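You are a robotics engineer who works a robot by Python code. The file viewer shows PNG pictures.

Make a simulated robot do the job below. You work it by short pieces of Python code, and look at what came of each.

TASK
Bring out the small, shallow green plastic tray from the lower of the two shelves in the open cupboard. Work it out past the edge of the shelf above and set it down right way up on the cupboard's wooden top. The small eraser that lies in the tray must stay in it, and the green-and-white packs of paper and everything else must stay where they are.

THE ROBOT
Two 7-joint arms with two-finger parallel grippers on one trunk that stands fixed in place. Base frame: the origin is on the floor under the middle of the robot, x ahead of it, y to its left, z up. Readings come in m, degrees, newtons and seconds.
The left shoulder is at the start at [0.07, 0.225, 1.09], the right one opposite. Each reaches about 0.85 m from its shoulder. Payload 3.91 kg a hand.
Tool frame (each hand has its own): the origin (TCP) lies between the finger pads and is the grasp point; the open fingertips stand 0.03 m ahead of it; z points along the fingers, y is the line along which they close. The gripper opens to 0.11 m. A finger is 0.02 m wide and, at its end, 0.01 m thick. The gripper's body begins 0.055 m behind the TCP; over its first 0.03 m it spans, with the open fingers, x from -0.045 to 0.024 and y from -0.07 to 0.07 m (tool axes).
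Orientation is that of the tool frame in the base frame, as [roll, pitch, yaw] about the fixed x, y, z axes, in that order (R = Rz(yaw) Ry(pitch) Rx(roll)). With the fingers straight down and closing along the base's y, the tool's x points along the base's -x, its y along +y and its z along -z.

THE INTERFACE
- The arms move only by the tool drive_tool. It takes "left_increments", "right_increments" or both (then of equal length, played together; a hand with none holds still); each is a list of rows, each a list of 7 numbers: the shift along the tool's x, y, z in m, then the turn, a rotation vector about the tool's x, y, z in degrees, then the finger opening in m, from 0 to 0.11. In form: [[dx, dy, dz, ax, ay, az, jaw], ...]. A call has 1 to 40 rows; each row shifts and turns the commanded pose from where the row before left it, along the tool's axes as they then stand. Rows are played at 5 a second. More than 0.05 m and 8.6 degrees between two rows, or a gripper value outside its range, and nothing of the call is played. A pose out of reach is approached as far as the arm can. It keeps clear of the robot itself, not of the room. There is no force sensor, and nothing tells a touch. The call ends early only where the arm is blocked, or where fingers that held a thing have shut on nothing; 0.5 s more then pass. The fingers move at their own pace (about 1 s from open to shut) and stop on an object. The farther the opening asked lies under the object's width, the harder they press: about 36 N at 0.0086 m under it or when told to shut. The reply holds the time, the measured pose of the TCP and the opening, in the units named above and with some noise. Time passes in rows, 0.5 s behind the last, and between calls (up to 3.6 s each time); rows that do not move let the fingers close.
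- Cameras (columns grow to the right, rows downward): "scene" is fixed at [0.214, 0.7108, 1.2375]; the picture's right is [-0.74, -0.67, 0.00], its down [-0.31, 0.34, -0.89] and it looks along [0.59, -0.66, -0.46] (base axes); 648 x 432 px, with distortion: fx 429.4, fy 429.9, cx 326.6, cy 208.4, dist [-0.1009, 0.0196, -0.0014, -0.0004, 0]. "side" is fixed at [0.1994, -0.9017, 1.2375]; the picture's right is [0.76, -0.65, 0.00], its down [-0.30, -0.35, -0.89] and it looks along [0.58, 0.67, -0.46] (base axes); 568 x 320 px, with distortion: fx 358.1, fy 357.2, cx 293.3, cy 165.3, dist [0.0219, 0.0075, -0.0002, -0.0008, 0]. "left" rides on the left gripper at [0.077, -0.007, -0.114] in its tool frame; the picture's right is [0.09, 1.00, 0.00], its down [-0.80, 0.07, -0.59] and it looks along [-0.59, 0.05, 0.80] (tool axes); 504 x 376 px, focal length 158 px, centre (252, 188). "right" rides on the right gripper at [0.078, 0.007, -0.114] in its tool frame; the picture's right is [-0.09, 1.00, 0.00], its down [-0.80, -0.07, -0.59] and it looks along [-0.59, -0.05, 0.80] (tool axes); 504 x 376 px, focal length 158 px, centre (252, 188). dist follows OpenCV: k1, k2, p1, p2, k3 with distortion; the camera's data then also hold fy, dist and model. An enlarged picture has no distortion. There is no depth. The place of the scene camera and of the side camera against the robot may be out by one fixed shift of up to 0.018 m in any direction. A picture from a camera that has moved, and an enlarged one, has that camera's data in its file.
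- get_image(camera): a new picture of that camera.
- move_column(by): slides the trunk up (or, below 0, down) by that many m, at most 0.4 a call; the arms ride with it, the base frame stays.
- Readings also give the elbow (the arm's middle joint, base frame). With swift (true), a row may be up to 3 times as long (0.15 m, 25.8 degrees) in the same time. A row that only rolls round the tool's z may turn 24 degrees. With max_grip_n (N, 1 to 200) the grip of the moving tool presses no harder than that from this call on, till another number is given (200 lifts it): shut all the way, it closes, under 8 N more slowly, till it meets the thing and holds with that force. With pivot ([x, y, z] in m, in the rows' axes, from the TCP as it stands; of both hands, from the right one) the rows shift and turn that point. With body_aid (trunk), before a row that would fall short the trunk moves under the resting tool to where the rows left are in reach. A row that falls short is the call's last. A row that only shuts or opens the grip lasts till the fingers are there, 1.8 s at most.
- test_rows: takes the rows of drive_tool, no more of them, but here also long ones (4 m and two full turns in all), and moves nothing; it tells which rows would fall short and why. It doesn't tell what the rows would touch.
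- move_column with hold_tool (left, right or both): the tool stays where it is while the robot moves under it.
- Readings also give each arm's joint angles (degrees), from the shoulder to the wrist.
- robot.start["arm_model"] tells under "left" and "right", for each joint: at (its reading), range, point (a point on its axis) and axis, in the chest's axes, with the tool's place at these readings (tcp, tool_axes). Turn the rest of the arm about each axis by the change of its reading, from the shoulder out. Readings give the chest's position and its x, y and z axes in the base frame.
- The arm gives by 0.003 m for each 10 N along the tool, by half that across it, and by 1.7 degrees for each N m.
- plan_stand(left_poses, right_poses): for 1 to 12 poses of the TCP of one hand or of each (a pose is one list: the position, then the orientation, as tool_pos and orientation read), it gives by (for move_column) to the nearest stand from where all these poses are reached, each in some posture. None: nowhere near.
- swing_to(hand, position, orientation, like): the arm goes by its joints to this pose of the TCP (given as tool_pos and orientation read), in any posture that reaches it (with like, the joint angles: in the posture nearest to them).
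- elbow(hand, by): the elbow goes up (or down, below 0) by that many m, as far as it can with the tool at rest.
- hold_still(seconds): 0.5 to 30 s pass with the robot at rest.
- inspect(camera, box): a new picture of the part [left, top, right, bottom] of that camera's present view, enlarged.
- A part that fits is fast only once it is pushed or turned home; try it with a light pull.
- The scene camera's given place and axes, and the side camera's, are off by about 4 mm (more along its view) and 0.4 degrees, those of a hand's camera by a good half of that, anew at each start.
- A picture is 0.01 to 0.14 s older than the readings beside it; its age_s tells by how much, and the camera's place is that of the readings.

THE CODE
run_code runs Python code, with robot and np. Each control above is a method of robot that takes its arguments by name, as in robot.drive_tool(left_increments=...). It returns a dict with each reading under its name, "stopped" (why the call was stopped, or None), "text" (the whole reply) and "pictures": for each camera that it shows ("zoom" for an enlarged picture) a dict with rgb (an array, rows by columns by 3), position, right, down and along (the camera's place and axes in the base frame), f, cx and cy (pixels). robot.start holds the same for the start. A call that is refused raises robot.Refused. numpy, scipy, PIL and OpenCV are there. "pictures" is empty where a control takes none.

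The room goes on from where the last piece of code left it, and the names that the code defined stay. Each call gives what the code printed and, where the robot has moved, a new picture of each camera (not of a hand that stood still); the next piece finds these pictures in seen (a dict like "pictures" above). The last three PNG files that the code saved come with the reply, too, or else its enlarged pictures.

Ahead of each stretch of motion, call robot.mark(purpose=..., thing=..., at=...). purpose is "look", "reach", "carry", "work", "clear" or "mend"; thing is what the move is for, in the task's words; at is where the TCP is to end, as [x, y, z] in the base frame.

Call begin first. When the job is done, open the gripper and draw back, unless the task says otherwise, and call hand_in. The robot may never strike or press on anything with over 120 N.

Request:
begin()

```text
The code runs in /workdir/runs/start0.
time_s: 0.0
left_tool_pos: [0.5661, 0.1169, 0.9989]
left_orientation: [179.9, 0.0, 179.9]
left_finger_gap: 0.1099
left_joint angles: [126.9, 13.7, -121.0, 70.7, -83.7, 40.1, 139.3]
left_elbow: [0.3136, 0.2794, 1.2578]
right_tool_pos: [0.4424, -0.3048, 1.0903]
right_orientation: [179.9, 0.0, 180.0]
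right_finger_gap: 0.1103
right_joint angles: [-13.5, 146.3, 28.6, 99.6, -81.6, 53.6, 125.9]
right_elbow: [0.1474, -0.388, 1.3342]
trunk travel left (down, up): [-0.585, 0.355]
chest position: [0.0044, -0.0002, 1.0908]
chest axes: [[1.0, -0.0004, -0.0041], [0.0004, 1.0, 0.0008], [0.0041, -0.0008, 1.0]]
at 0 s; pictures: scene, right, left, side
```

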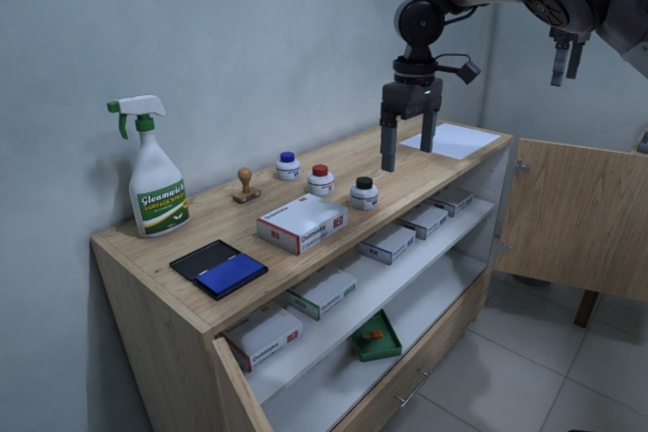

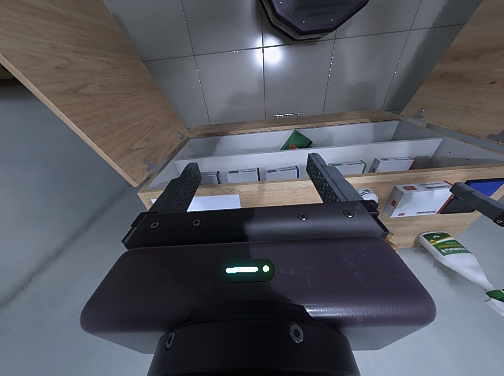

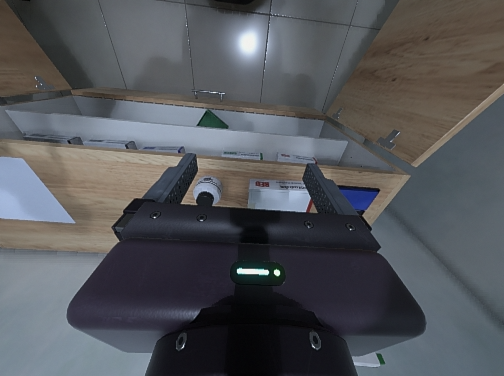

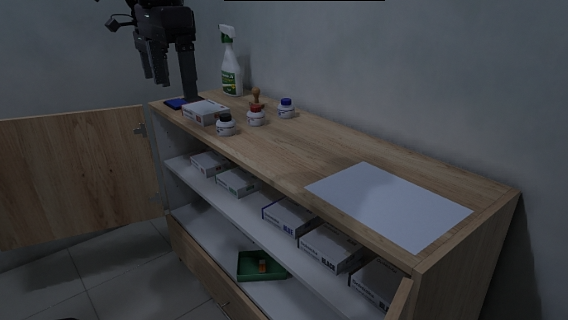

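```python
from PIL import Image
import json
S=robot.start
print(S.keys())
print(S['arm_model'])
for k,p in S['pictures'].items():
    print(k,{a:b for a,b in p.items() if a!='rgb'})
z1=robot.inspect(camera='scene',box=[330,295,430,375])['pictures']['zoom']
z2=robot.inspect(camera='side',box=[220,235,310,295])['pictures']['zoom']
z3=robot.inspect(camera='right',box=[265,115,330,165])['pictures']['zoom']
for i,z in enumerate([z1,z2,z3]):
    print({a:b for a,b in z.items() if a!='rgb'},z['rgb'].shape)
    Image.fromarray(z['rgb']).save(f'z{i+1}.png')
```

```text
dict_keys(['stopped', 'text', 'time_s', 'left_tool_pos', 'left_orientation', 'left_finger_gap', 'left_joint angles', 'left_elbow', 'right_tool_pos', 'right_orientation', 'right_finger_gap', 'right_joint angles', 'right_elbow', 'trunk travel left (down, up)', 'chest position', 'chest axes', 'pictures', 'arm_model'])
{'left': {'at': [126.91, 13.68, -121.02, 70.74, -83.69, 40.14, 139.33], 'range': [[-66.0, 170.0], [-23.0, 147.0], [-147.0, 147.0], [2.0, 144.0], [-84.0, 84.0], [-115.0, 115.0], [-172.0, 172.0]], 'point': [[0.0655, 0.1559, 0.0003], [0.0655, 0.2259, 0.0003], [0.1352, 0.2472, 0.0531], [0.3073, 0.2803, 0.1705], [0.5188, 0.0885, 0.1612], [0.5559, 0.1199, 0.1041], [0.5563, 0.1199, 0.0491]], 'axis': [[0.0, -1.0, 0.0008], [-0.6038, 0.0006, 0.7971], [-0.7745, -0.237, -0.5865], [0.4203, 0.5001, -0.7571], [-0.5752, -0.4985, -0.6486], [-0.6513, 0.7588, -0.0056], [-0.0076, 0.0009, 1.0]], 'slides': [False, False, False, False, False, False, False], 'tcp': [0.5574, 0.1197, -0.0859], 'tool_axes': [[-1.0, 0.0005, -0.0076], [0.0005, 1.0, -0.0009], [0.0076, -0.0009, -1.0]]}, 'right': {'at': [-13.53, 146.29, 28.56, 99.62, -81.6, 53.61, 125.92], 'range': [[-66.0, 170.0], [-23.0, 147.0], [-147.0, 147.0], [2.0, 144.0], [-84.0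, 84.0], [-115.0, 115.0], [-172.0, 172.0]], 'point': [[0.0655, -0.1541, 0.0006], [0.0655, -0.2241, 0.0006], [0.0827, -0.274, 0.0736], [0.1412, -0.3825, 0.2448], [0.3962, -0.2539, 0.2381], [0.432, -0.3028, 0.1939], [0.4324, -0.3029, 0.1389]], 'axis': [[0.0, -1.0, 0.0008], [-0.9732, 0.0002, 0.2299], [0.1912, -0.5543, 0.8101], [-0.3532, 0.7312, 0.5837], [0.3415, -0.48, 0.808], [0.8101, 0.5863, 0.0059], [0.0078, -0.0007, -1.0]], 'slides': [False, False, False, False, False, False, False], 'tcp': [0.4335, -0.303, 0.0039], 'tool_axes': [[-1.0, 0.0005, -0.0078], [0.0005, 1.0, -0.0007], [0.0078, -0.0007, -1.0]]}}
scene {'position': array([0.214 , 0.7108, 1.2375]), 'right': array([-0.7449, -0.6672,  0.    ]), 'down': array([-0.3079,  0.3438, -0.8871]), 'along': array([ 0.5919, -0.6608, -0.4616]), 'f': 429.4, 'cx': 326.6, 'cy': 208.4, 'fy': 429.9, 'dist': array([-0.1009,  0.0196, -0.0014, -0.0004,  0.    ]), 'model': 'radial', 'age_s': 0.08}
right {'position': array([ 0.3653, -0.2971,  1.2034]), 'right': array([9.090e-02, 9.958e-01, 4.000e-04]), 'down': array([ 0.8012, -0.0733,  0.5938]), 'along': array([ 0.5915, -0.0537, -0.8045]), 'f': 158.1, 'cx': 252.0, 'cy': 188.0, 'age_s': 0.084}
left {'position': array([0.4867, 0.1103, 1.1139]), 'right': array([-0.0869,  0.9962,  0.003 ]), 'down': array([0.8016, 0.0681, 0.594 ]), 'along': array([ 0.5916,  0.0539, -0.8045]), 'f': 158.1, 'cx': 252.0, 'cy': 188.0, 'age_s': 0.082}
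side {'position': array([ 0.1994, -0.9017,  1.2375]), 'right': array([ 0.7581, -0.6521,  0.    ]), 'down': array([-0.302 , -0.3511, -0.8863]), 'along': array([ 0.578 ,  0.6719, -0.4631]), 'f': 358.1, 'cx': 293.3, 'cy': 165.3, 'fy': 357.2, 'dist': array([ 0.0219,  0.0075, -0.0002, -0.0008,  0.    ]), 'model': 'radial', 'age_s': 0.07}
{'position': array([0.214 , 0.7108, 1.2375]), 'right': array([-0.7449, -0.6672,  0.    ]), 'down': array([-0.3079,  0.3438, -0.8871]), 'along': array([ 0.5919, -0.6608, -0.4616]), 'f': 2244.9, 'cx': 38.3, 'cy': -454.3, 'age_s': 0.08} (436, 648, 3)
{'position': array([ 0.1994, -0.9017,  1.2375]), 'right': array([ 0.7581, -0.6521,  0.    ]), 'down': array([-0.302 , -0.3511, -0.8863]), 'along': array([ 0.578 ,  0.6719, -0.4631]), 'f': 1906.5, 'cx': 434.0, 'cy': -371.4, 'age_s': 0.07} (319, 568, 3)
{'position': array([ 0.3653, -0.2971,  1.2034]), 'right': array([9.090e-02, 9.958e-01, 4.000e-04]), 'down': array([ 0.8012, -0.0733,  0.5938]), 'along': array([ 0.5915, -0.0537, -0.8045]), 'f': 1189.0, 'cx': -90.2, 'cy': 549.0, 'age_s': 0.084} (376, 504, 3)
at 0 s; pictures: z1.png, z2.png, z3.png
```

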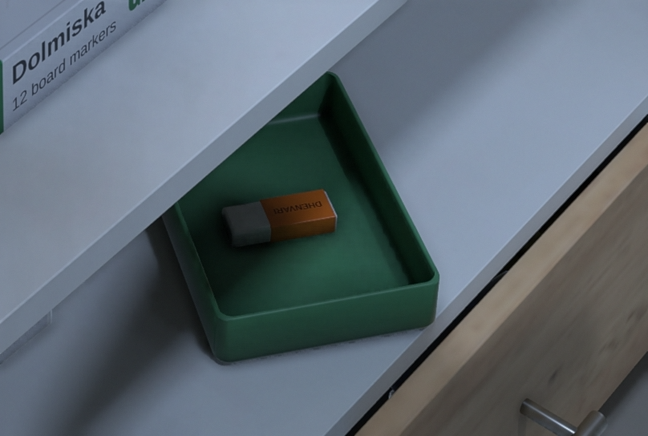

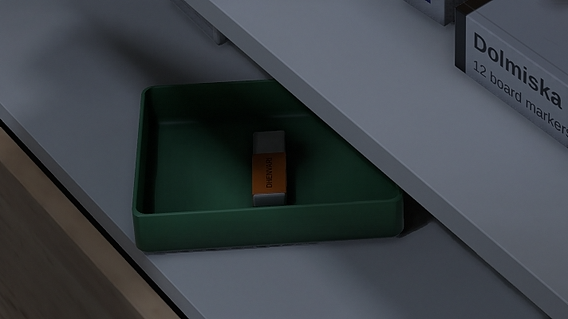

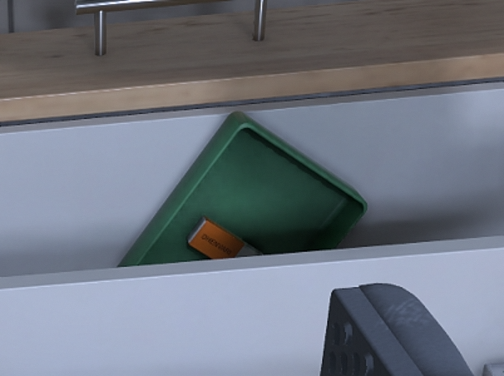

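```python
def zoom(cam,box,name):
    z=robot.inspect(camera=cam,box=box)['pictures']['zoom']
    im=Image.fromarray(z['rgb']); im.save(name)
    return z
z4=robot.inspect(camera='left',box=[180,85,245,135])['pictures']['zoom']
Image.fromarray(z4['rgb']).save('z4.png')
for k in ['scene','side']:
    p=S['pictures'][k]
    im=Image.fromarray(p['rgb'])
    if k=='side':
        im=Image.fromarray((255*(p['rgb']/255.)**0.6).astype(np.uint8))
    im.resize((im.width*2,im.height*2),Image.LANCZOS).save(k+'_2x.png')
```

```text
at 0 s; pictures: z4.png, scene_2x.png, side_2x.png
```

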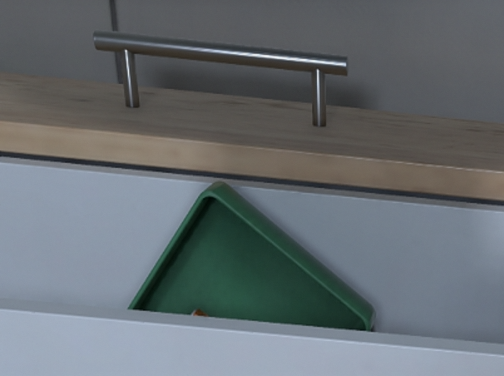

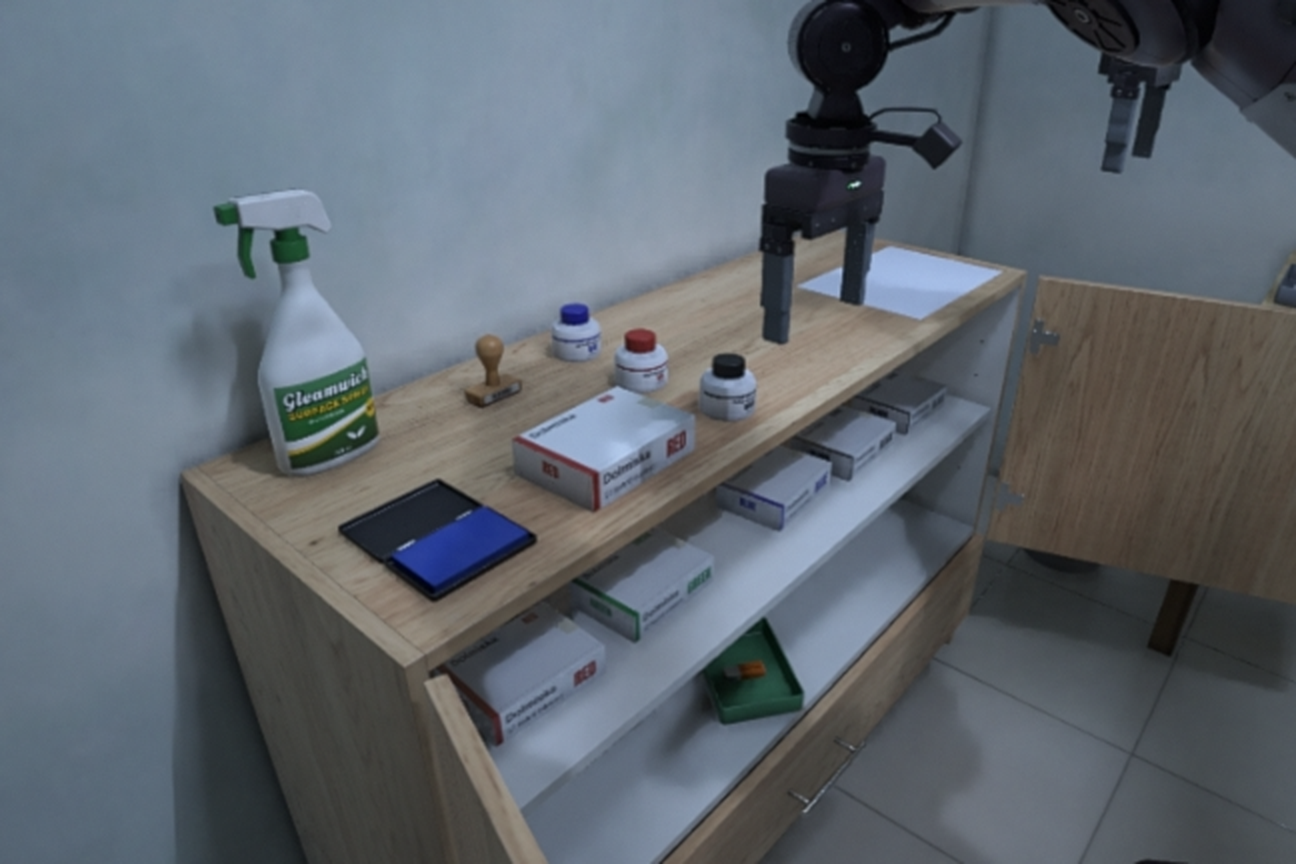

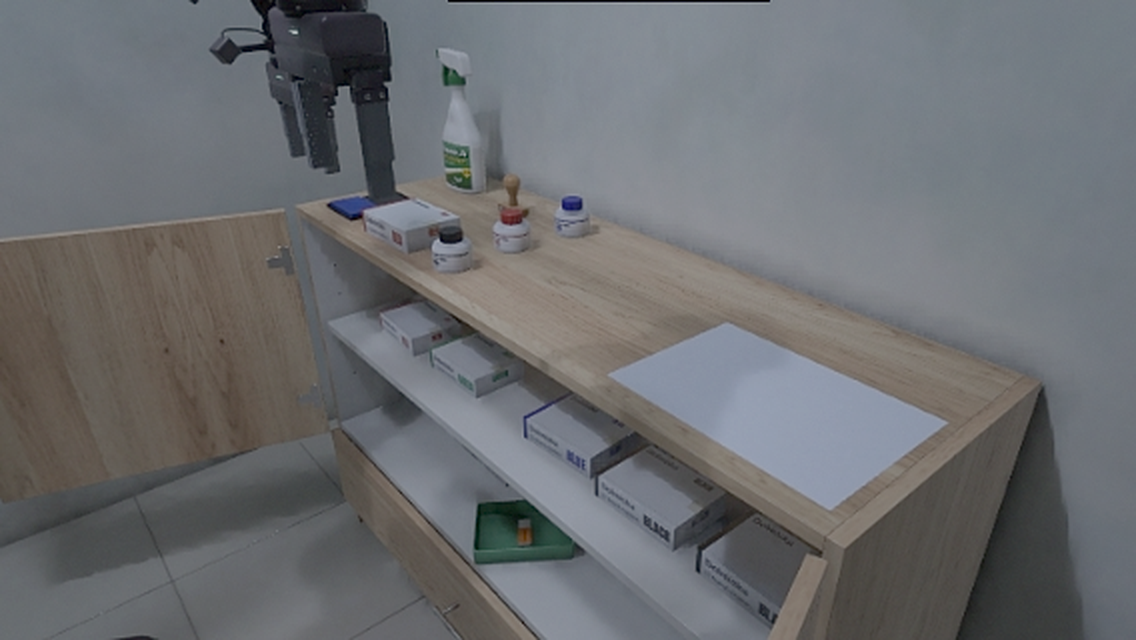

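```python
import cv2
from scipy.spatial.transform import Rotation as Rot
np.set_printoptions(precision=4,suppress=True,linewidth=150)
def ray(p,u,v):
    fx=p['f'];fy=p.get('fy',fx)
    if 'dist' in p and p['dist'] is not None:
        K=np.array([[fx,0,p['cx']],[0,fy,p['cy']],[0,0,1]])
        x,y=cv2.undistortPoints(np.array([[[u,v]]],float),K,np.array(p['dist'],float))[0,0]
    else:
        x=(u-p['cx'])/fx;y=(v-p['cy'])/fy
    d=x*np.array(p['right'])+y*np.array(p['down'])+np.array(p['along'])
    return np.array(p['position'],float),d/np.linalg.norm(d)
def proj(p,X):
    X=np.atleast_2d(X)-np.array(p['position'])
    c=np.stack([X@p['right'],X@p['down'],X@p['along']],1)
    fx=p['f'];fy=p.get('fy',fx)
    K=np.array([[fx,0,p['cx']],[0,fy,p['cy']],[0,0,1]])
    d=np.array(p['dist'],float) if p.get('dist') is not None else np.zeros(5)
    return cv2.projectPoints(c.reshape(-1,1,3),np.zeros(3),np.zeros(3),K,d)[0].reshape(-1,2)
def tri(*obs):
    A=np.zeros((3,3));b=np.zeros(3);rs=[]
    for p,u,v in obs:
        o,d=ray(p,u,v);M=np.eye(3)-np.outer(d,d);A+=M;b+=M@o;rs.append((o,d,M))
    X=np.linalg.solve(A,b)
    return X,np.array([np.linalg.norm(M@(X-o)) for o,d,M in rs])
def onz(p,u,v,z):
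    o,d=ray(p,u,v);return o+d*(z-o[2])/d[2]
def onx(p,u,v,x):
    o,d=ray(p,u,v);return o+d*(x-o[0])/d[0]
print('A',tri((z1,437,277),(z2,135,213),(z3,240,122),(z4,209,190)))
print('A fixed',tri((z1,437,277),(z2,135,213)))
print('A hands',tri((z3,240,122),(z4,209,190)))
print('B',tri((z1,221,319),(z2,144,88),(z3,366,205),(z4,372,322)))
print('B fixed',tri((z1,221,319),(z2,144,88)))
print('B hands',tri((z3,366,205),(z4,372,322)))
print('D',tri((z1,332,72),(z2,402,197)))
sc=S['pictures']['scene'];sd=S['pictures']['side'];L0=S['pictures']['left'];R0=S['pictures']['right']
print('top front left',tri((sc,413/2,667/2),(sd,297/2,206/2)))
print('top front right',tri((sc,1027/2,271/2),(sd,843/2,547/2)))
print('top back left',tri((sc,181/2,474/2),(sd,445/2,176/2)))
print('paper',tri((sc,799/2,286/2),(sd,727/2,322/2)),tri((sc,920/2,319/2),(sd,609/2,375/2)),tri((sc,1002/2,271/2),(sd,830/2,509/2)),tri((sc,889/2,247/2),(sd,948/2,424/2)))
print('black cap',tri((sc,729/2,360/2),(sd,451/2,230/2)))
print('red cap',tri((sc,640/2,335/2),(sd,511/2,212/2)))
print('blue cap',tri((sc,574/2,309/2),(sd,572/2,199/2)))
a=zoom('scene',[440,120,540,290],'a.png')
b=zoom('side',[130,90,230,230],'b.png')
c=zoom('scene',[180,310,300,432],'c.png')
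```

```text
A (array([ 0.6454, -0.0837,  0.3377]), array([0.0045, 0.0034, 0.0014, 0.0068]))
A fixed (array([ 0.6455, -0.0879,  0.3398]), array([0.0016, 0.0016]))
A hands (array([ 0.6487, -0.081 ,  0.3219]), array([0.0016, 0.0016]))
B (array([0.7149, 0.014 , 0.3367]), array([0.0038, 0.004 , 0.001 , 0.006 ]))
B fixed (array([0.7153, 0.0101, 0.3377]), array([0.0022, 0.0022]))
B hands (array([0.718 , 0.0177, 0.3251]), array([0.0022, 0.0022]))
D (array([ 0.7843, -0.1875,  0.3377]), array([0.0025, 0.0025]))
top front left (array([0.6499, 0.4869, 0.802 ]), array([0.0054, 0.0054]))
top front right (array([ 0.6488, -0.7045,  0.8072]), array([0.0023, 0.0023]))
top back left (array([0.9975, 0.5051, 0.8116]), array([0.0118, 0.0118]))
paper (array([ 0.8908, -0.382 ,  0.8077]), array([0.0011, 0.0011])) (array([ 0.6844, -0.3781,  0.8068]), array([0.0003, 0.0003])) (array([ 0.6797, -0.6725,  0.8079]), array([0.002, 0.002])) (array([ 0.8907, -0.6772,  0.8044]), array([0.0015, 0.0015]))
black cap (array([0.721 , 0.0231, 0.8656]), array([0.0016, 0.0016]))
red cap (array([0.841 , 0.0345, 0.8656]), array([0.0016, 0.0016]))
blue cap (array([0.9621, 0.0245, 0.8651]), array([0.002, 0.002]))
at 0 s; pictures: a.png, b.png, c.png
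```

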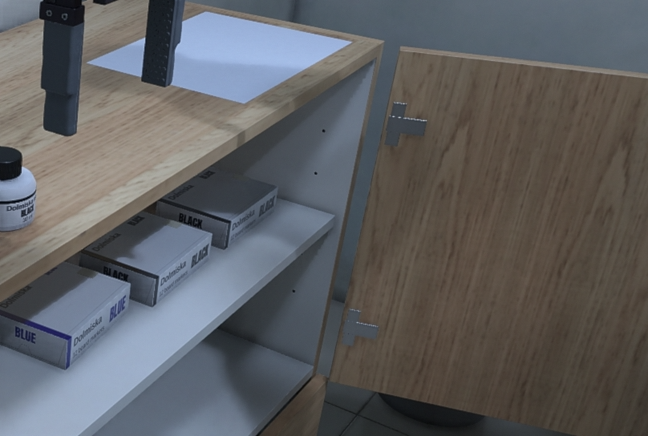

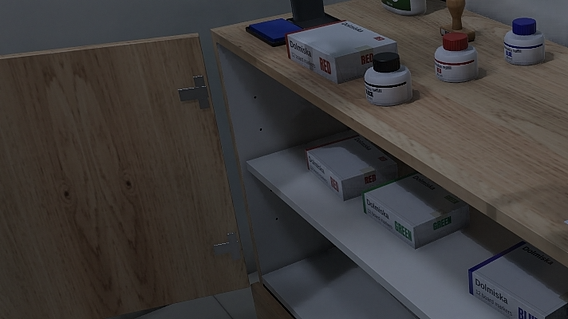

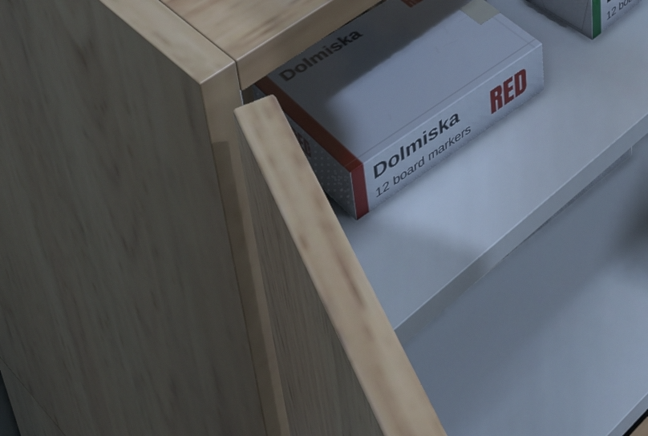

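```python
def ony(p,u,v,y):
    o,d=ray(p,u,v);return o+d*(y-o[1])/d[1]
print('upper shelf front top right',ony(a,335,215,-0.686), 'bottom',ony(a,333,228,-0.686))
print('lower shelf front top right',ony(a,313,366,-0.686))
print('upper shelf front top left',ony(b,246,161,0.47),ony(b,248,171,0.47))
print('lower shelf front top left',ony(b,262,276,0.47))
# lines along y: intersect in xz from several cameras
def xz(*obs):
    A=[];B=[]
    for p,u,v in obs:
        o,d=ray(p,u,v);n=np.array([d[2],-d[0]]);n/=np.linalg.norm(n);A.append(n);B.append(n@o[[0,2]])
    A=np.array(A);B=np.array(B);s=np.linalg.lstsq(A,B,rcond=None)[0];return s,A@s-B
print('upper shelf top edge',xz((z1,0,322),(z1,378,0),(z2,210,0),(z2,568,295),(z3,0,289),(z3,503,249),(z4,0,309),(z4,503,352)))
print('upper shelf bottom edge',xz((z1,0,349),(z1,407,0),(z2,184,0),(z2,555,319),(z3,0,277),(z3,503,236),(z4,0,298),(z4,503,342)))
print('lower shelf top edge',xz((z1,326,436),(z1,648,86),(z2,0,104),(z2,203,319),(z3,0,134),(z3,503,90),(z4,0,162),(z4,503,210)))
print('tray bottom A',tri((z1,434,321),(z2,139,250)))
print('tray bottom B',ony(z1,222,362,0.012))
print('pack corner',tri((z1,51,322),(z2,220,44)))
d1=zoom('scene',[270,330,360,400],'a.png')
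d2=zoom('side',[235,225,315,290],'b.png')
im=Image.open('b.png');Image.fromarray((255*(np.array(im)/255.)**0.5).astype(np.uint8)).resize((1136,638)).save('b.png')
d3=zoom('right',[150,100,450,200],'c.png')
```

```text
upper shelf front top right [ 0.6604 -0.686   0.5587] bottom [ 0.6594 -0.686   0.5385]
lower shelf front top right [ 0.6471 -0.686   0.3091]
upper shelf front top left [0.6625 0.47   0.558 ] [0.6627 0.47   0.5371]
lower shelf front top left [0.6517 0.47   0.3064]
upper shelf top edge (array([0.6561, 0.5611]), array([-0.003 , -0.0019,  0.0008,  0.0029,  0.0002,  0.0017, -0.0002, -0.0006]))
upper shelf bottom edge (array([0.657 , 0.5422]), array([-0.0015, -0.0011,  0.0012,  0.0005,  0.0002,  0.0013, -0.0003, -0.0004]))
lower shelf top edge (array([0.6462, 0.3087]), array([-0.0043,  0.0017,  0.0013, -0.0004,  0.001 ,  0.0025, -0.0011, -0.0007]))
tray bottom A (array([ 0.645 , -0.0885,  0.3078]), array([0.002, 0.002]))
tray bottom B [0.7099 0.012  0.3093]
pack corner (array([0.8024, 0.0469, 0.3046]), array([0.0035, 0.0035]))
at 0 s; pictures: a.png, b.png, c.png
```

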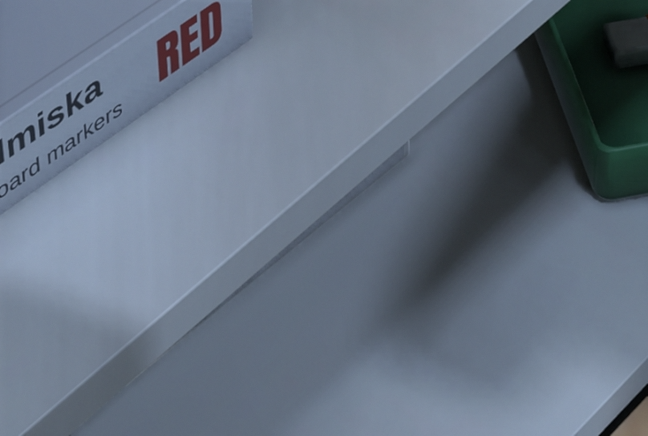

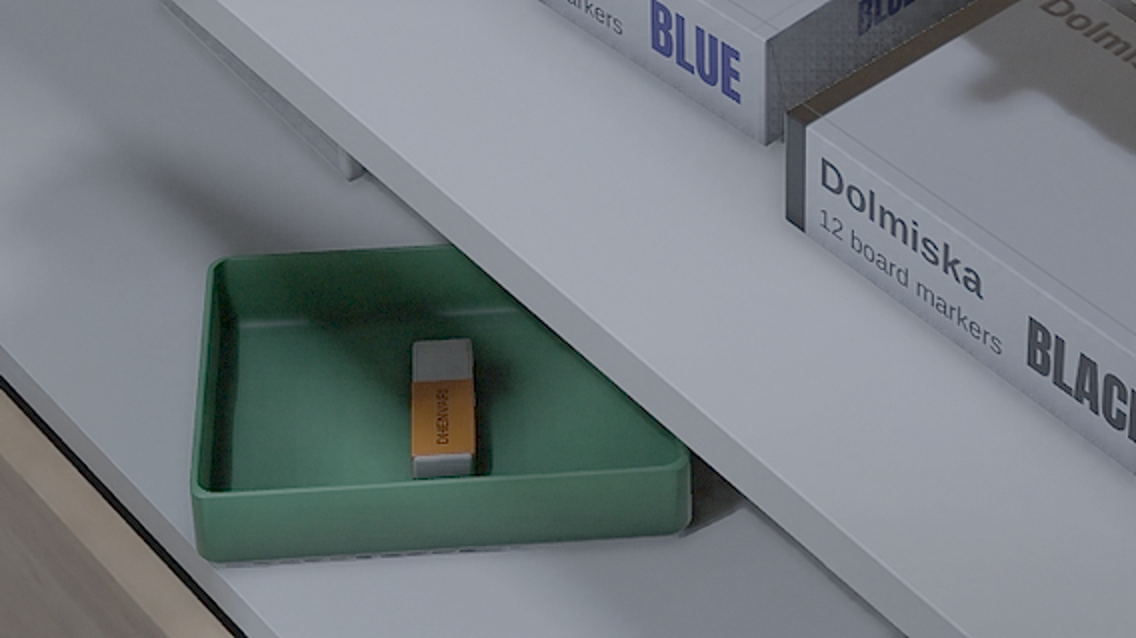

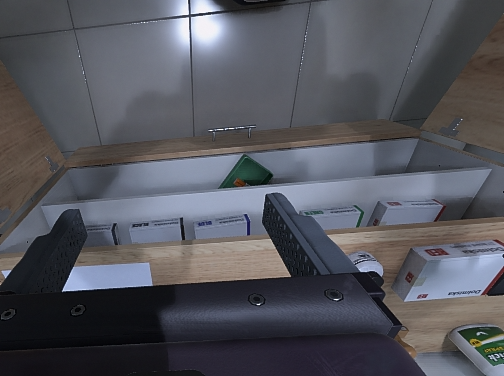

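```python
print('eraser',tri((z1,325,190),(z2,286,193)),tri((z1,336,214),(z2,253,194)),tri((z1,222,208),(z2,284,131)),tri((z1,231,232),(z2,253,132)))
def Rtool(yaw,th):
    y=np.radians(yaw);t=np.radians(th)
    z=np.array([np.cos(y)*np.cos(t),np.sin(y)*np.cos(t),-np.sin(t)])
    yy=np.array([-np.sin(y),np.cos(y),0]);x=np.cross(yy,z)
    return np.stack([x,yy,z],1)
def rpy(R): return Rot.from_matrix(R).as_euler('xyz',degrees=True)
def Rof(o): return Rot.from_euler('xyz',o,degrees=True).as_matrix()
def rows_from(p0,R0_,poses):
    rows=[];p=np.array(p0,float);R=R0_
    for q,Q,j in poses:
        d=R.T@(np.array(q)-p);a=Rot.from_matrix(R.T@Q).as_rotvec(degrees=True)
        rows.append([float(v) for v in list(d)+list(a)+[j]]);p=np.array(q,float);R=Q
    return rows
Rg=Rtool(54.5,45)
G=np.array([0.674,-0.046,0.343])
PRE=G-0.10*Rg[:,2]
OUT=G+np.array([-0.25,-0.09,0.03])
UP=OUT.copy();UP[2]=0.89
PL=np.array([0.715,-0.15,0.841])
poses=[list(p)+list(rpy(Rg)) for p in [PRE,G,OUT,UP,PL+[0,0,0.04],PL]]
poses=[[float(v) for v in p] for p in poses]
print(robot.plan_stand(right_poses=poses)['text'])
print(robot.plan_stand(right_poses=poses[:3])['text'])
p0=np.array(S['right_tool_pos']);Rr=Rof(S['right_orientation'])
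for dz in [0.25,0.3,0.35,0.4]:
    o=np.array([0,0,dz])
    rows=rows_from(p0,Rr,[(p+o,Rg,0.04) for p in [PRE,G,OUT,UP,PL+[0,0,0.04],PL]])
    print(dz,robot.test_rows(right_increments=rows))
```

```text
eraser (array([ 0.7403, -0.12  ,  0.3195]), array([0.0025, 0.0025])) (array([ 0.7232, -0.1073,  0.3208]), array([0.0018, 0.0018])) (array([ 0.7758, -0.0705,  0.3182]), array([0.0021, 0.0021])) (array([ 0.7592, -0.0579,  0.3193]), array([0.0014, 0.0014]))
by: -0.3
by: -0.5
0.25 {'stopped': None, 'text': 'right hand would fall short: row 1, 2, 3, 4, 5, 6 (row 1: joint 1, 2 at its end (1 is at the shoulder); short by 0.119 m and 17.0 degrees; another posture of the arm reaches the last pose; with body_aid the robot looks for a place from which the rows are in reach)', 'right hand would fall short': 'row 1, 2, 3, 4, 5, 6 (row 1: joint 1, 2 at its end (1 is at the shoulder); short by 0.119 m and 17.0 degrees; another posture of the arm reaches the last pose; with body_aid the robot looks for a place from which the rows are in reach)', 'pictures': {}}
0.3 {'stopped': None, 'text': 'right hand would fall short: row 1, 2, 3, 5, 6 (row 1: joint 1, 2 at its end (1 is at the shoulder); short by 0.081 m and 12.0 degrees; another posture of the arm reaches the last pose; with body_aid the robot looks for a place from which the rows are in reach)', 'right hand would fall short': 'row 1, 2, 3, 5, 6 (row 1: joint 1, 2 at its end (1 is at the shoulder); short by 0.081 m and 12.0 degrees; another posture of the arm reaches the last pose; with body_aid the robot looks for a place from which the rows are in reach)', 'pictures': {}}
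0.35 {'stopped': None, 'text': 'right hand would fall short: row 1, 2, 3, 5, 6 (row 1: joint 1, 2 at its end (1 is at the shoulder); short by 0.046 m and 7.0 degrees; another posture of the arm reaches the last pose; with body_aid the robot looks for a place from which the rows are in reach)', 'right hand would fall short': 'row 1, 2, 3, 5, 6 (row 1: joint 1, 2 at its end (1 is at the shoulder); short by 0.046 m and 7.0 degrees; another posture of the arm reaches the last pose; with body_aid the robot looks for a place from which the rows are in reach)', 'pictures': {}}
0.4 {'stopped': None, 'text': 'right hand would fall short: row 1, 2, 3, 5, 6 (row 1: joint 1, 2 at its end (1 is at the shoulder); short by 0.013 m and 2.0 degrees; another posture of the arm reaches the last pose; with body_aid the robot looks for a place from which the rows are in reach)', 'right hand would fall short': 'row 1, 2, 3, 5, 6 (row 1: joint 1, 2 at its end (1 is at the shoulder); short by 0.013 m and 2.0 degrees; another posture of the arm reaches the last pose; with body_aid the robot looks for a place from which the rows are in reach)', 'pictures': {}}
at 0 s; pictures: scene, side
```

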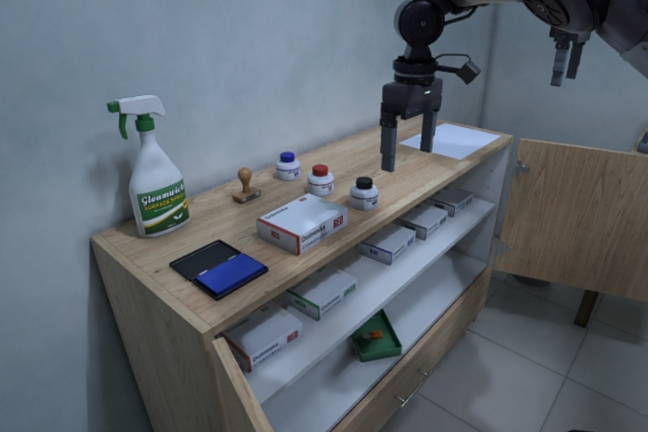

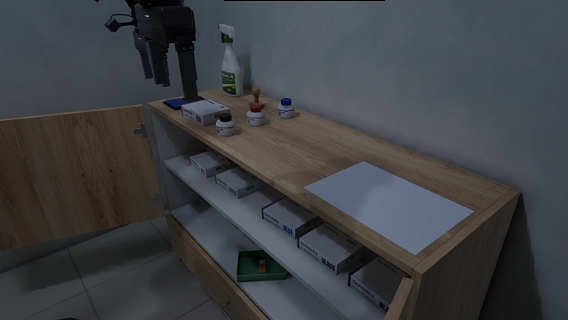

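```python
from scipy.optimize import least_squares
AM=S['arm_model']
def fk(side,q,chest):
    m=AM[side];R=np.eye(3);t=np.zeros(3);pts=[];axs=[]
    for i in range(7):
        p=np.array(m['point'][i]);ax=np.array(m['axis'][i]);ax=ax/np.linalg.norm(ax)
        pts.append(R@p+t);axs.append(R@ax)
        Ri=Rot.from_rotvec(ax*np.radians(q[i]-m['at'][i])).as_matrix()
        t=t+R@(p-Ri@p);R=R@Ri
    tcp=R@np.array(m['tcp'])+t;RT=R@np.array(m['tool_axes']).T
    return tcp+chest,RT,np.array(pts)+chest,np.array(axs)
ch0=np.array(S['chest position'])
print(fk('right',S['right_joint angles'],ch0)[:3])
def ik(side,p,R,chest,q0,w=1e-4,qref=None):
    rg=np.array(AM[side]['range']);q0=np.clip(q0,rg[:,0]+.01,rg[:,1]-.01)
    if qref is None:qref=q0
    def f(q):
        t,RT,_,_=fk(side,q,chest)
        return np.r_[t-p,0.3*Rot.from_matrix(R.T@RT).as_rotvec(),w*np.radians(q-qref)]
    s=least_squares(f,q0,bounds=(rg[:,0],rg[:,1]),max_nfev=60)
    return s.x,np.linalg.norm(s.fun[:6])
rng=np.random.default_rng(0)
rg=np.array(AM['right']['range'])
ch=ch0-[0,0,0.36]
for k in range(24):
    q,e=ik('right',G,Rg,ch,rng.uniform(rg[:,0],rg[:,1]))
    if e<1e-3: print(np.round(q),fk('right',q,ch)[2][[3,4,5]].ravel())
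# left arm alternative
Rl=Rtool(-35.5,45);GL=np.array([0.708,-0.128,0.343])
pl=np.array(S['left_tool_pos']);RL=Rof(S['left_orientation'])
OUTL=GL+[-0.25,0.07,0.03];UPL=OUTL.copy();UPL[2]=0.89;PLL=np.array([0.725,-0.2,0.841])
for dz in [0.3,0.4,0.5]:
    o=np.array([0,0,dz])
    print(dz,robot.test_rows(left_increments=rows_from(pl,RL,[(p+o,Rl,0.04) for p in [GL-0.1*Rl[:,2],GL,OUTL,UPL,PLL+[0,0,.04],PLL]]))['text'])
for dz in [0.45,0.5,0.55]:
    o=np.array([0,0,dz])
    rows=rows_from(p0,Rr,[(p+o,Rg,0.04) for p in [PRE,G,OUT]])
    print(dz,robot.test_rows(right_increments=rows)['text'])
```

```text
(array([ 0.438 , -0.303 ,  1.0951]), array([[-1.    , -0.0002,  0.0091],
       [-0.0003,  1.    , -0.0008],
       [-0.0091, -0.0008, -1.    ]]), array([[ 0.0699, -0.1543,  1.0914],
       [ 0.0699, -0.2243,  1.0914],
       [ 0.0871, -0.2742,  1.1644],
       [ 0.1455, -0.3826,  1.3357],
       [ 0.4004, -0.2539,  1.3293],
       [ 0.4363, -0.3028,  1.2851],
       [ 0.4368, -0.3029,  1.2301]]))
[  85.   20. -128.   61.   -6.   14.   94.] [ 0.3547 -0.3134  0.6932  0.5505 -0.1874  0.5277  0.5959 -0.1554  0.4774]
[ 43.  11. -26.  51. -53. -26.  20.] [ 0.285  -0.2724  0.5268  0.5646 -0.2182  0.5036  0.596  -0.1554  0.4774]
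[ 55.  22. -61.  55. -44.  -4.  45.] [ 0.31   -0.3181  0.5764  0.5669 -0.2032  0.5273  0.596  -0.1554  0.4774]
[ 89. -21. 142.  52.  51. -16. 172.] [ 0.355  -0.1302  0.7133  0.5773 -0.1866  0.5429  0.5959 -0.1554  0.4773]
[ 89. -21. 142.  52.  51. -16. 172.] [ 0.355  -0.1302  0.7133  0.5773 -0.1866  0.5429  0.5959 -0.1554  0.4773]
[ 34. -18.  25.  57. -35. -64. -37.] [ 0.2474 -0.1417  0.5031  0.5274 -0.1818  0.4625  0.596  -0.1554  0.4773]
[  87.   18. -134.   62.   -1.   14.  100.] [ 0.3583 -0.3052  0.7033  0.5498 -0.1884  0.5264  0.5959 -0.1554  0.4774]
[ 35.  -7.  10.  53. -49. -52. -13.] [ 0.2591 -0.193   0.4997  0.5427 -0.2075  0.4686  0.596  -0.1554  0.4773]
[ 36.  -5.   6.  53. -50. -50.  -9.] [ 0.2618 -0.203   0.5008  0.5459 -0.2109  0.4717  0.596  -0.1554  0.4773]
[ 91. -19. 147.  53.  49. -13. 168.] [ 0.3579 -0.1385  0.7185  0.5756 -0.1898  0.5408  0.5959 -0.1554  0.4773]
0.3 left hand would fall short: row 2, 5, 6 (row 2: the arm would meet the robot's body; short by 0.014 m and 0.0 degrees; no clear posture reaches the last pose from here; it does with the tool turned by [-17.0, -24.0, 0.0] degrees about the base axes; with body_aid the robot looks for a place from which the rows are in reach)
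0.4 left hand would fall short: row 5, 6 (row 5: the arm would meet the robot's body; short by 0.137 m and 0.0 degrees; no clear posture reaches the last pose from here; with body_aid the robot looks for a place from which the rows are in reach)
0.5 left hand would fall short: row 5, 6 (row 5: the arm would meet the robot's body; short by 0.194 m and 0.0 degrees; no clear posture reaches the last pose from here; with body_aid the robot looks for a place from which the rows are in reach)
0.45 right hand would fall short: row 2, 3 (row 2: joint 1, 2 at its end (1 is at the shoulder); short by 0.084 m and 0.0 degrees; another posture of the arm reaches the last pose; with body_aid the robot looks for a place from which the rows are in reach)
0.5 right hand would fall short: row 2, 3 (row 2: joint 1, 2 at its end (1 is at the shoulder); short by 0.059 m and 0.0 degrees; another posture of the arm reaches the last pose; with body_aid the robot looks for a place from which the rows are in reach)
0.55 right hand would fall short: row 2 (row 2: joint 1, 2 at its end (1 is at the shoulder); short by 0.04 m and 0.0 degrees; another posture of the arm reaches the last pose; with body_aid the robot looks for a place from which the rows are in reach)
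at 0 s; pictures: scene, side
```

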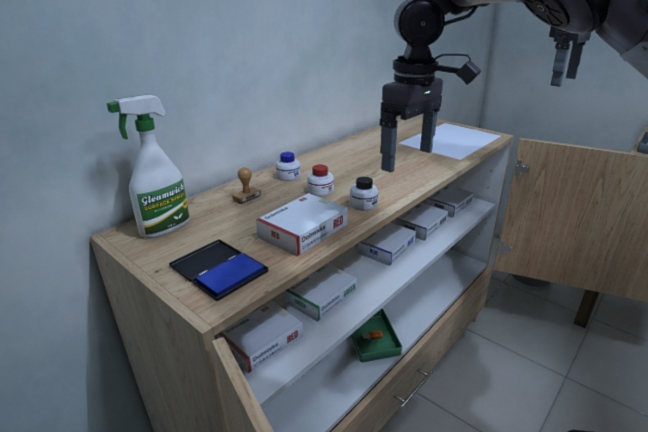

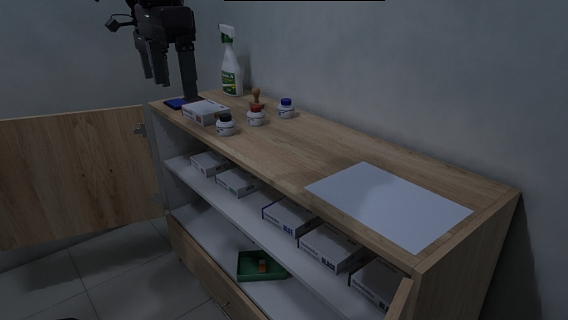

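```python
u=np.array([np.cos(np.radians(-35.5)),np.sin(np.radians(-35.5)),0]);n=np.array([-u[1],u[0],0])
for th in [38,42]:
  Rl=Rtool(-35.5,th)
  for cen in [(0.775,-0.15),(0.785,-0.17),(0.79,-0.19),(0.80,-0.2)]:
    dz=0.4;o=np.array([0,0,dz])
    GL=np.array([0.75,-0.087,0.341])-0.061*n-0.018*u
    OUTL=GL+[-0.26,0.09,0.03];UPL=OUTL.copy();UPL[2]=0.49
    PLL=np.array([cen[0],cen[1],0.84])-0.061*n-0.018*u
    P=[p+o for p in [GL-0.1*Rl[:,2],GL,OUTL,UPL]]+[PLL+[0,0,.04],PLL]
    print(th,cen,PLL,robot.test_rows(left_increments=rows_from(pl,RL,[(p,Rl,0.04) for p in P]))['text'])
    q,e=ik('left',PLL,Rl,ch0,np.array(S['left_joint angles']));print(np.round(q),e)
print(ik('left',GL,Rl,ch0-o,np.array(S['left_joint angles'])))
g1=zoom('scene',[370,0,500,180],'a.png')
g2=zoom('side',[95,0,205,110],'b.png')
im=Image.open('b.png');Image.fromarray((255*(np.array(im)/255.)**0.5).astype(np.uint8)).resize((1136,638)).save('b.png')
```

```text
38 (0.775, -0.15) [ 0.7249 -0.1892  0.84  ] every row is in reach
[ 82. -16. -98.  30. -29.  -7.  98.] 7.132844235368691e-06
38 (0.785, -0.17) [ 0.7349 -0.2092  0.84  ] left hand would fall short: row 5, 6 (row 5: the arm would meet the robot's body; short by 0.005 m and 0.0 degrees; no clear posture reaches the last pose from here; with body_aid the robot looks for a place from which the rows are in reach)
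[ 70. -23. -47.  18. -22. -26.  43.] 0.005341262503884536
38 (0.79, -0.19) [ 0.7399 -0.2292  0.84  ] left hand would fall short: row 5, 6 (row 5: the arm is stretched; short by 0.023 m and 0.0 degrees; no clear posture reaches the last pose from here; with body_aid the robot looks for a place from which the rows are in reach)
[ 70. -23. -53.  19. -22. -25.  49.] 0.02067909097359058
38 (0.8, -0.2) [ 0.7499 -0.2392  0.84  ] left hand would fall short: row 5, 6 (row 5: the arm would meet the robot's body; short by 0.037 m and 0.0 degrees; no clear posture reaches the last pose from here; with body_aid the robot looks for a place from which the rows are in reach)
[ 71. -23. -55.  20. -22. -24.  50.] 0.033800669353771934
42 (0.775, -0.15) [ 0.7249 -0.1892  0.84  ] every row is in reach
[ 83. -22. -98.  18. -34.  -2.  95.] 1.1899739162572769e-05
42 (0.785, -0.17) [ 0.7349 -0.2092  0.84  ] left hand would fall short: row 5, 6 (row 5: the arm would meet the robot's body; short by 0.015 m and 0.0 degrees; no clear posture reaches the last pose from here; with body_aid the robot looks for a place from which the rows are in reach)
[ 70. -23. -43.  19. -24. -31.  40.] 0.01278850473836783
42 (0.79, -0.19) [ 0.7399 -0.2292  0.84  ] left hand would fall short: row 5, 6 (row 5: joint 2 at its end (1 is at the shoulder); short by 0.033 m and 0.0 degrees; no clear posture reaches the last pose from here; with body_aid the robot looks for a place from which the rows are in reach)
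[ 70. -23. -49.  20. -25. -30.  46.] 0.028118844655058896
42 (0.8, -0.2) [ 0.7499 -0.2392  0.84  ] left hand would fall short: row 5, 6 (row 5: joint 2 at its end (1 is at the shoulder); short by 0.047 m and 0.0 degrees; no clear posture reaches the last pose from here; with body_aid the robot looks for a place from which the rows are in reach)
[ 71. -23. -50.  20. -24. -29.  47.] 0.041099452461737115
(array([  77.1642,   -4.0622, -108.1225,   43.9153,  -22.5021,   -8.9294,  102.6303]), np.float64(4.099389133509771e-06))
at 0 s; pictures: scene, side, a.png, b.png
```

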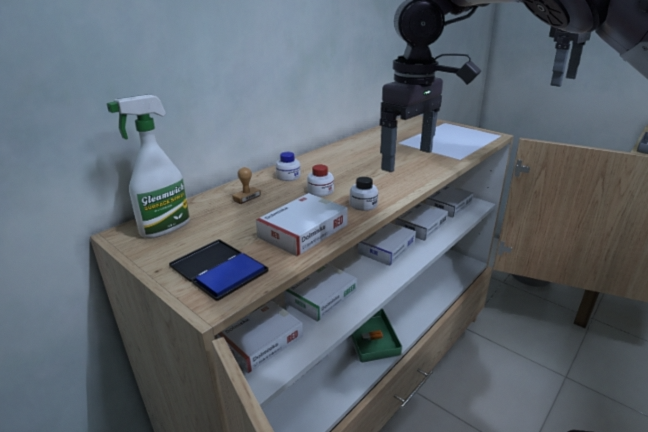

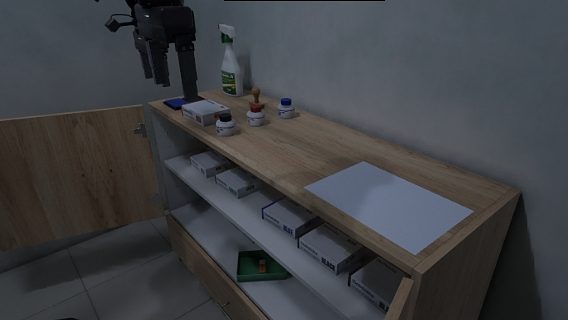

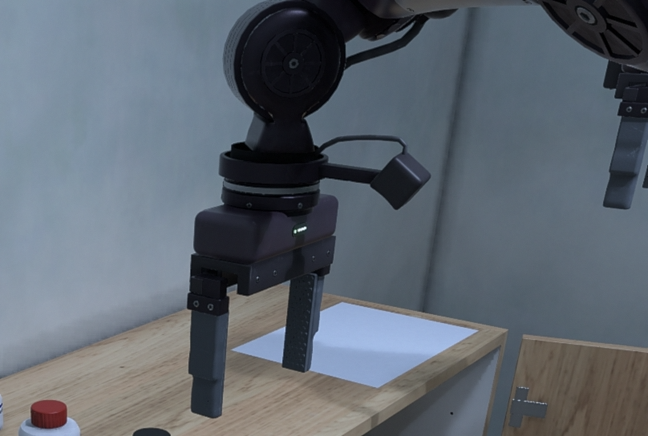

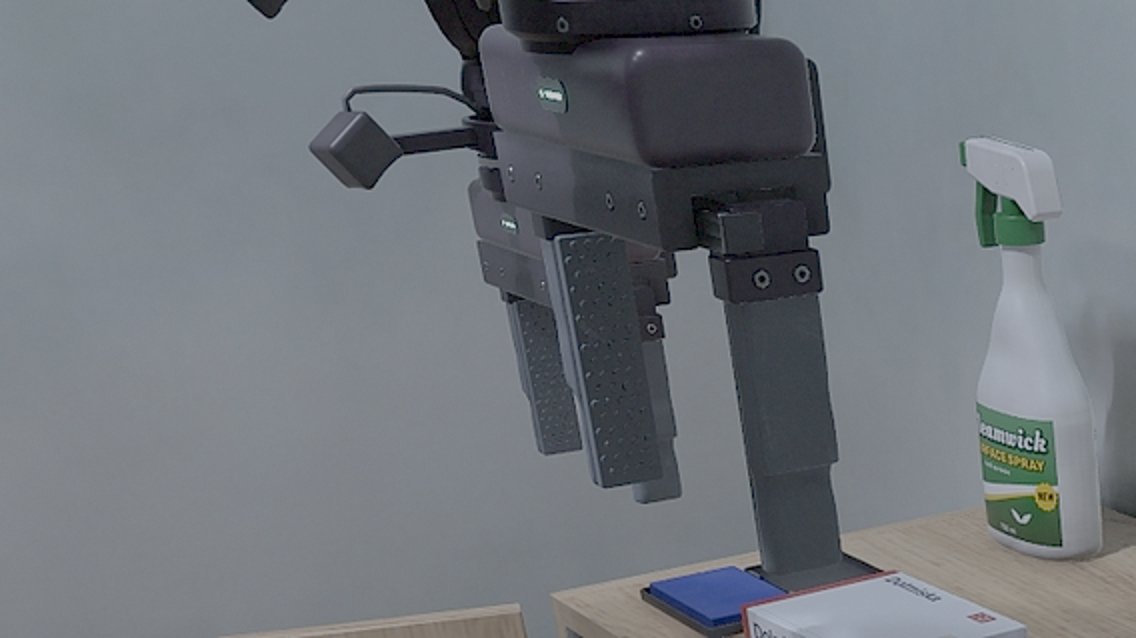

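```python
from PIL import ImageDraw
def finger_edges(p,R,gap):
    E=[]
    for s in (1,-1):
        c=[np.array([x,s*(gap/2+y),z]) for z in (0.03,0.005) for x,y in ((.01,0),(.01,.01),(-.01,.01),(-.01,0))]
        c=[np.array(p)+R@v for v in c]
        for i in range(4):
            E.append((c[i],c[(i+1)%4]));E.append((c[i],c[i+4]))
    return E
def overlay(z,E,name,s=2,gam=0.6,col='red',E2=None):
    im=Image.fromarray((255*(z['rgb']/255.)**gam).astype(np.uint8));im=im.resize((im.width*s,im.height*s),Image.LANCZOS)
    d=ImageDraw.Draw(im)
    for EE,cc in ((E,col),(E2 or [],'yellow')):
        for A_,B_ in EE:
            q=proj(z,np.array([A_,B_]))*s
            d.line([tuple(q[0]),tuple(q[1])],fill=cc,width=1)
    im.save(name)
f1=robot.inspect(camera='scene',box=[360,110,460,180])['pictures']['zoom']
f2=robot.inspect(camera='side',box=[130,55,215,105])['pictures']['zoom']
E=finger_edges(pl,RL,0.11)+finger_edges(p0,Rr,0.11)
overlay(f1,E,'a.png');overlay(f2,E,'b.png');overlay(L0,finger_edges(pl,RL,0.11),'c.png',gam=0.8)
```

```text
at 0 s; pictures: a.png, b.png, c.png
```

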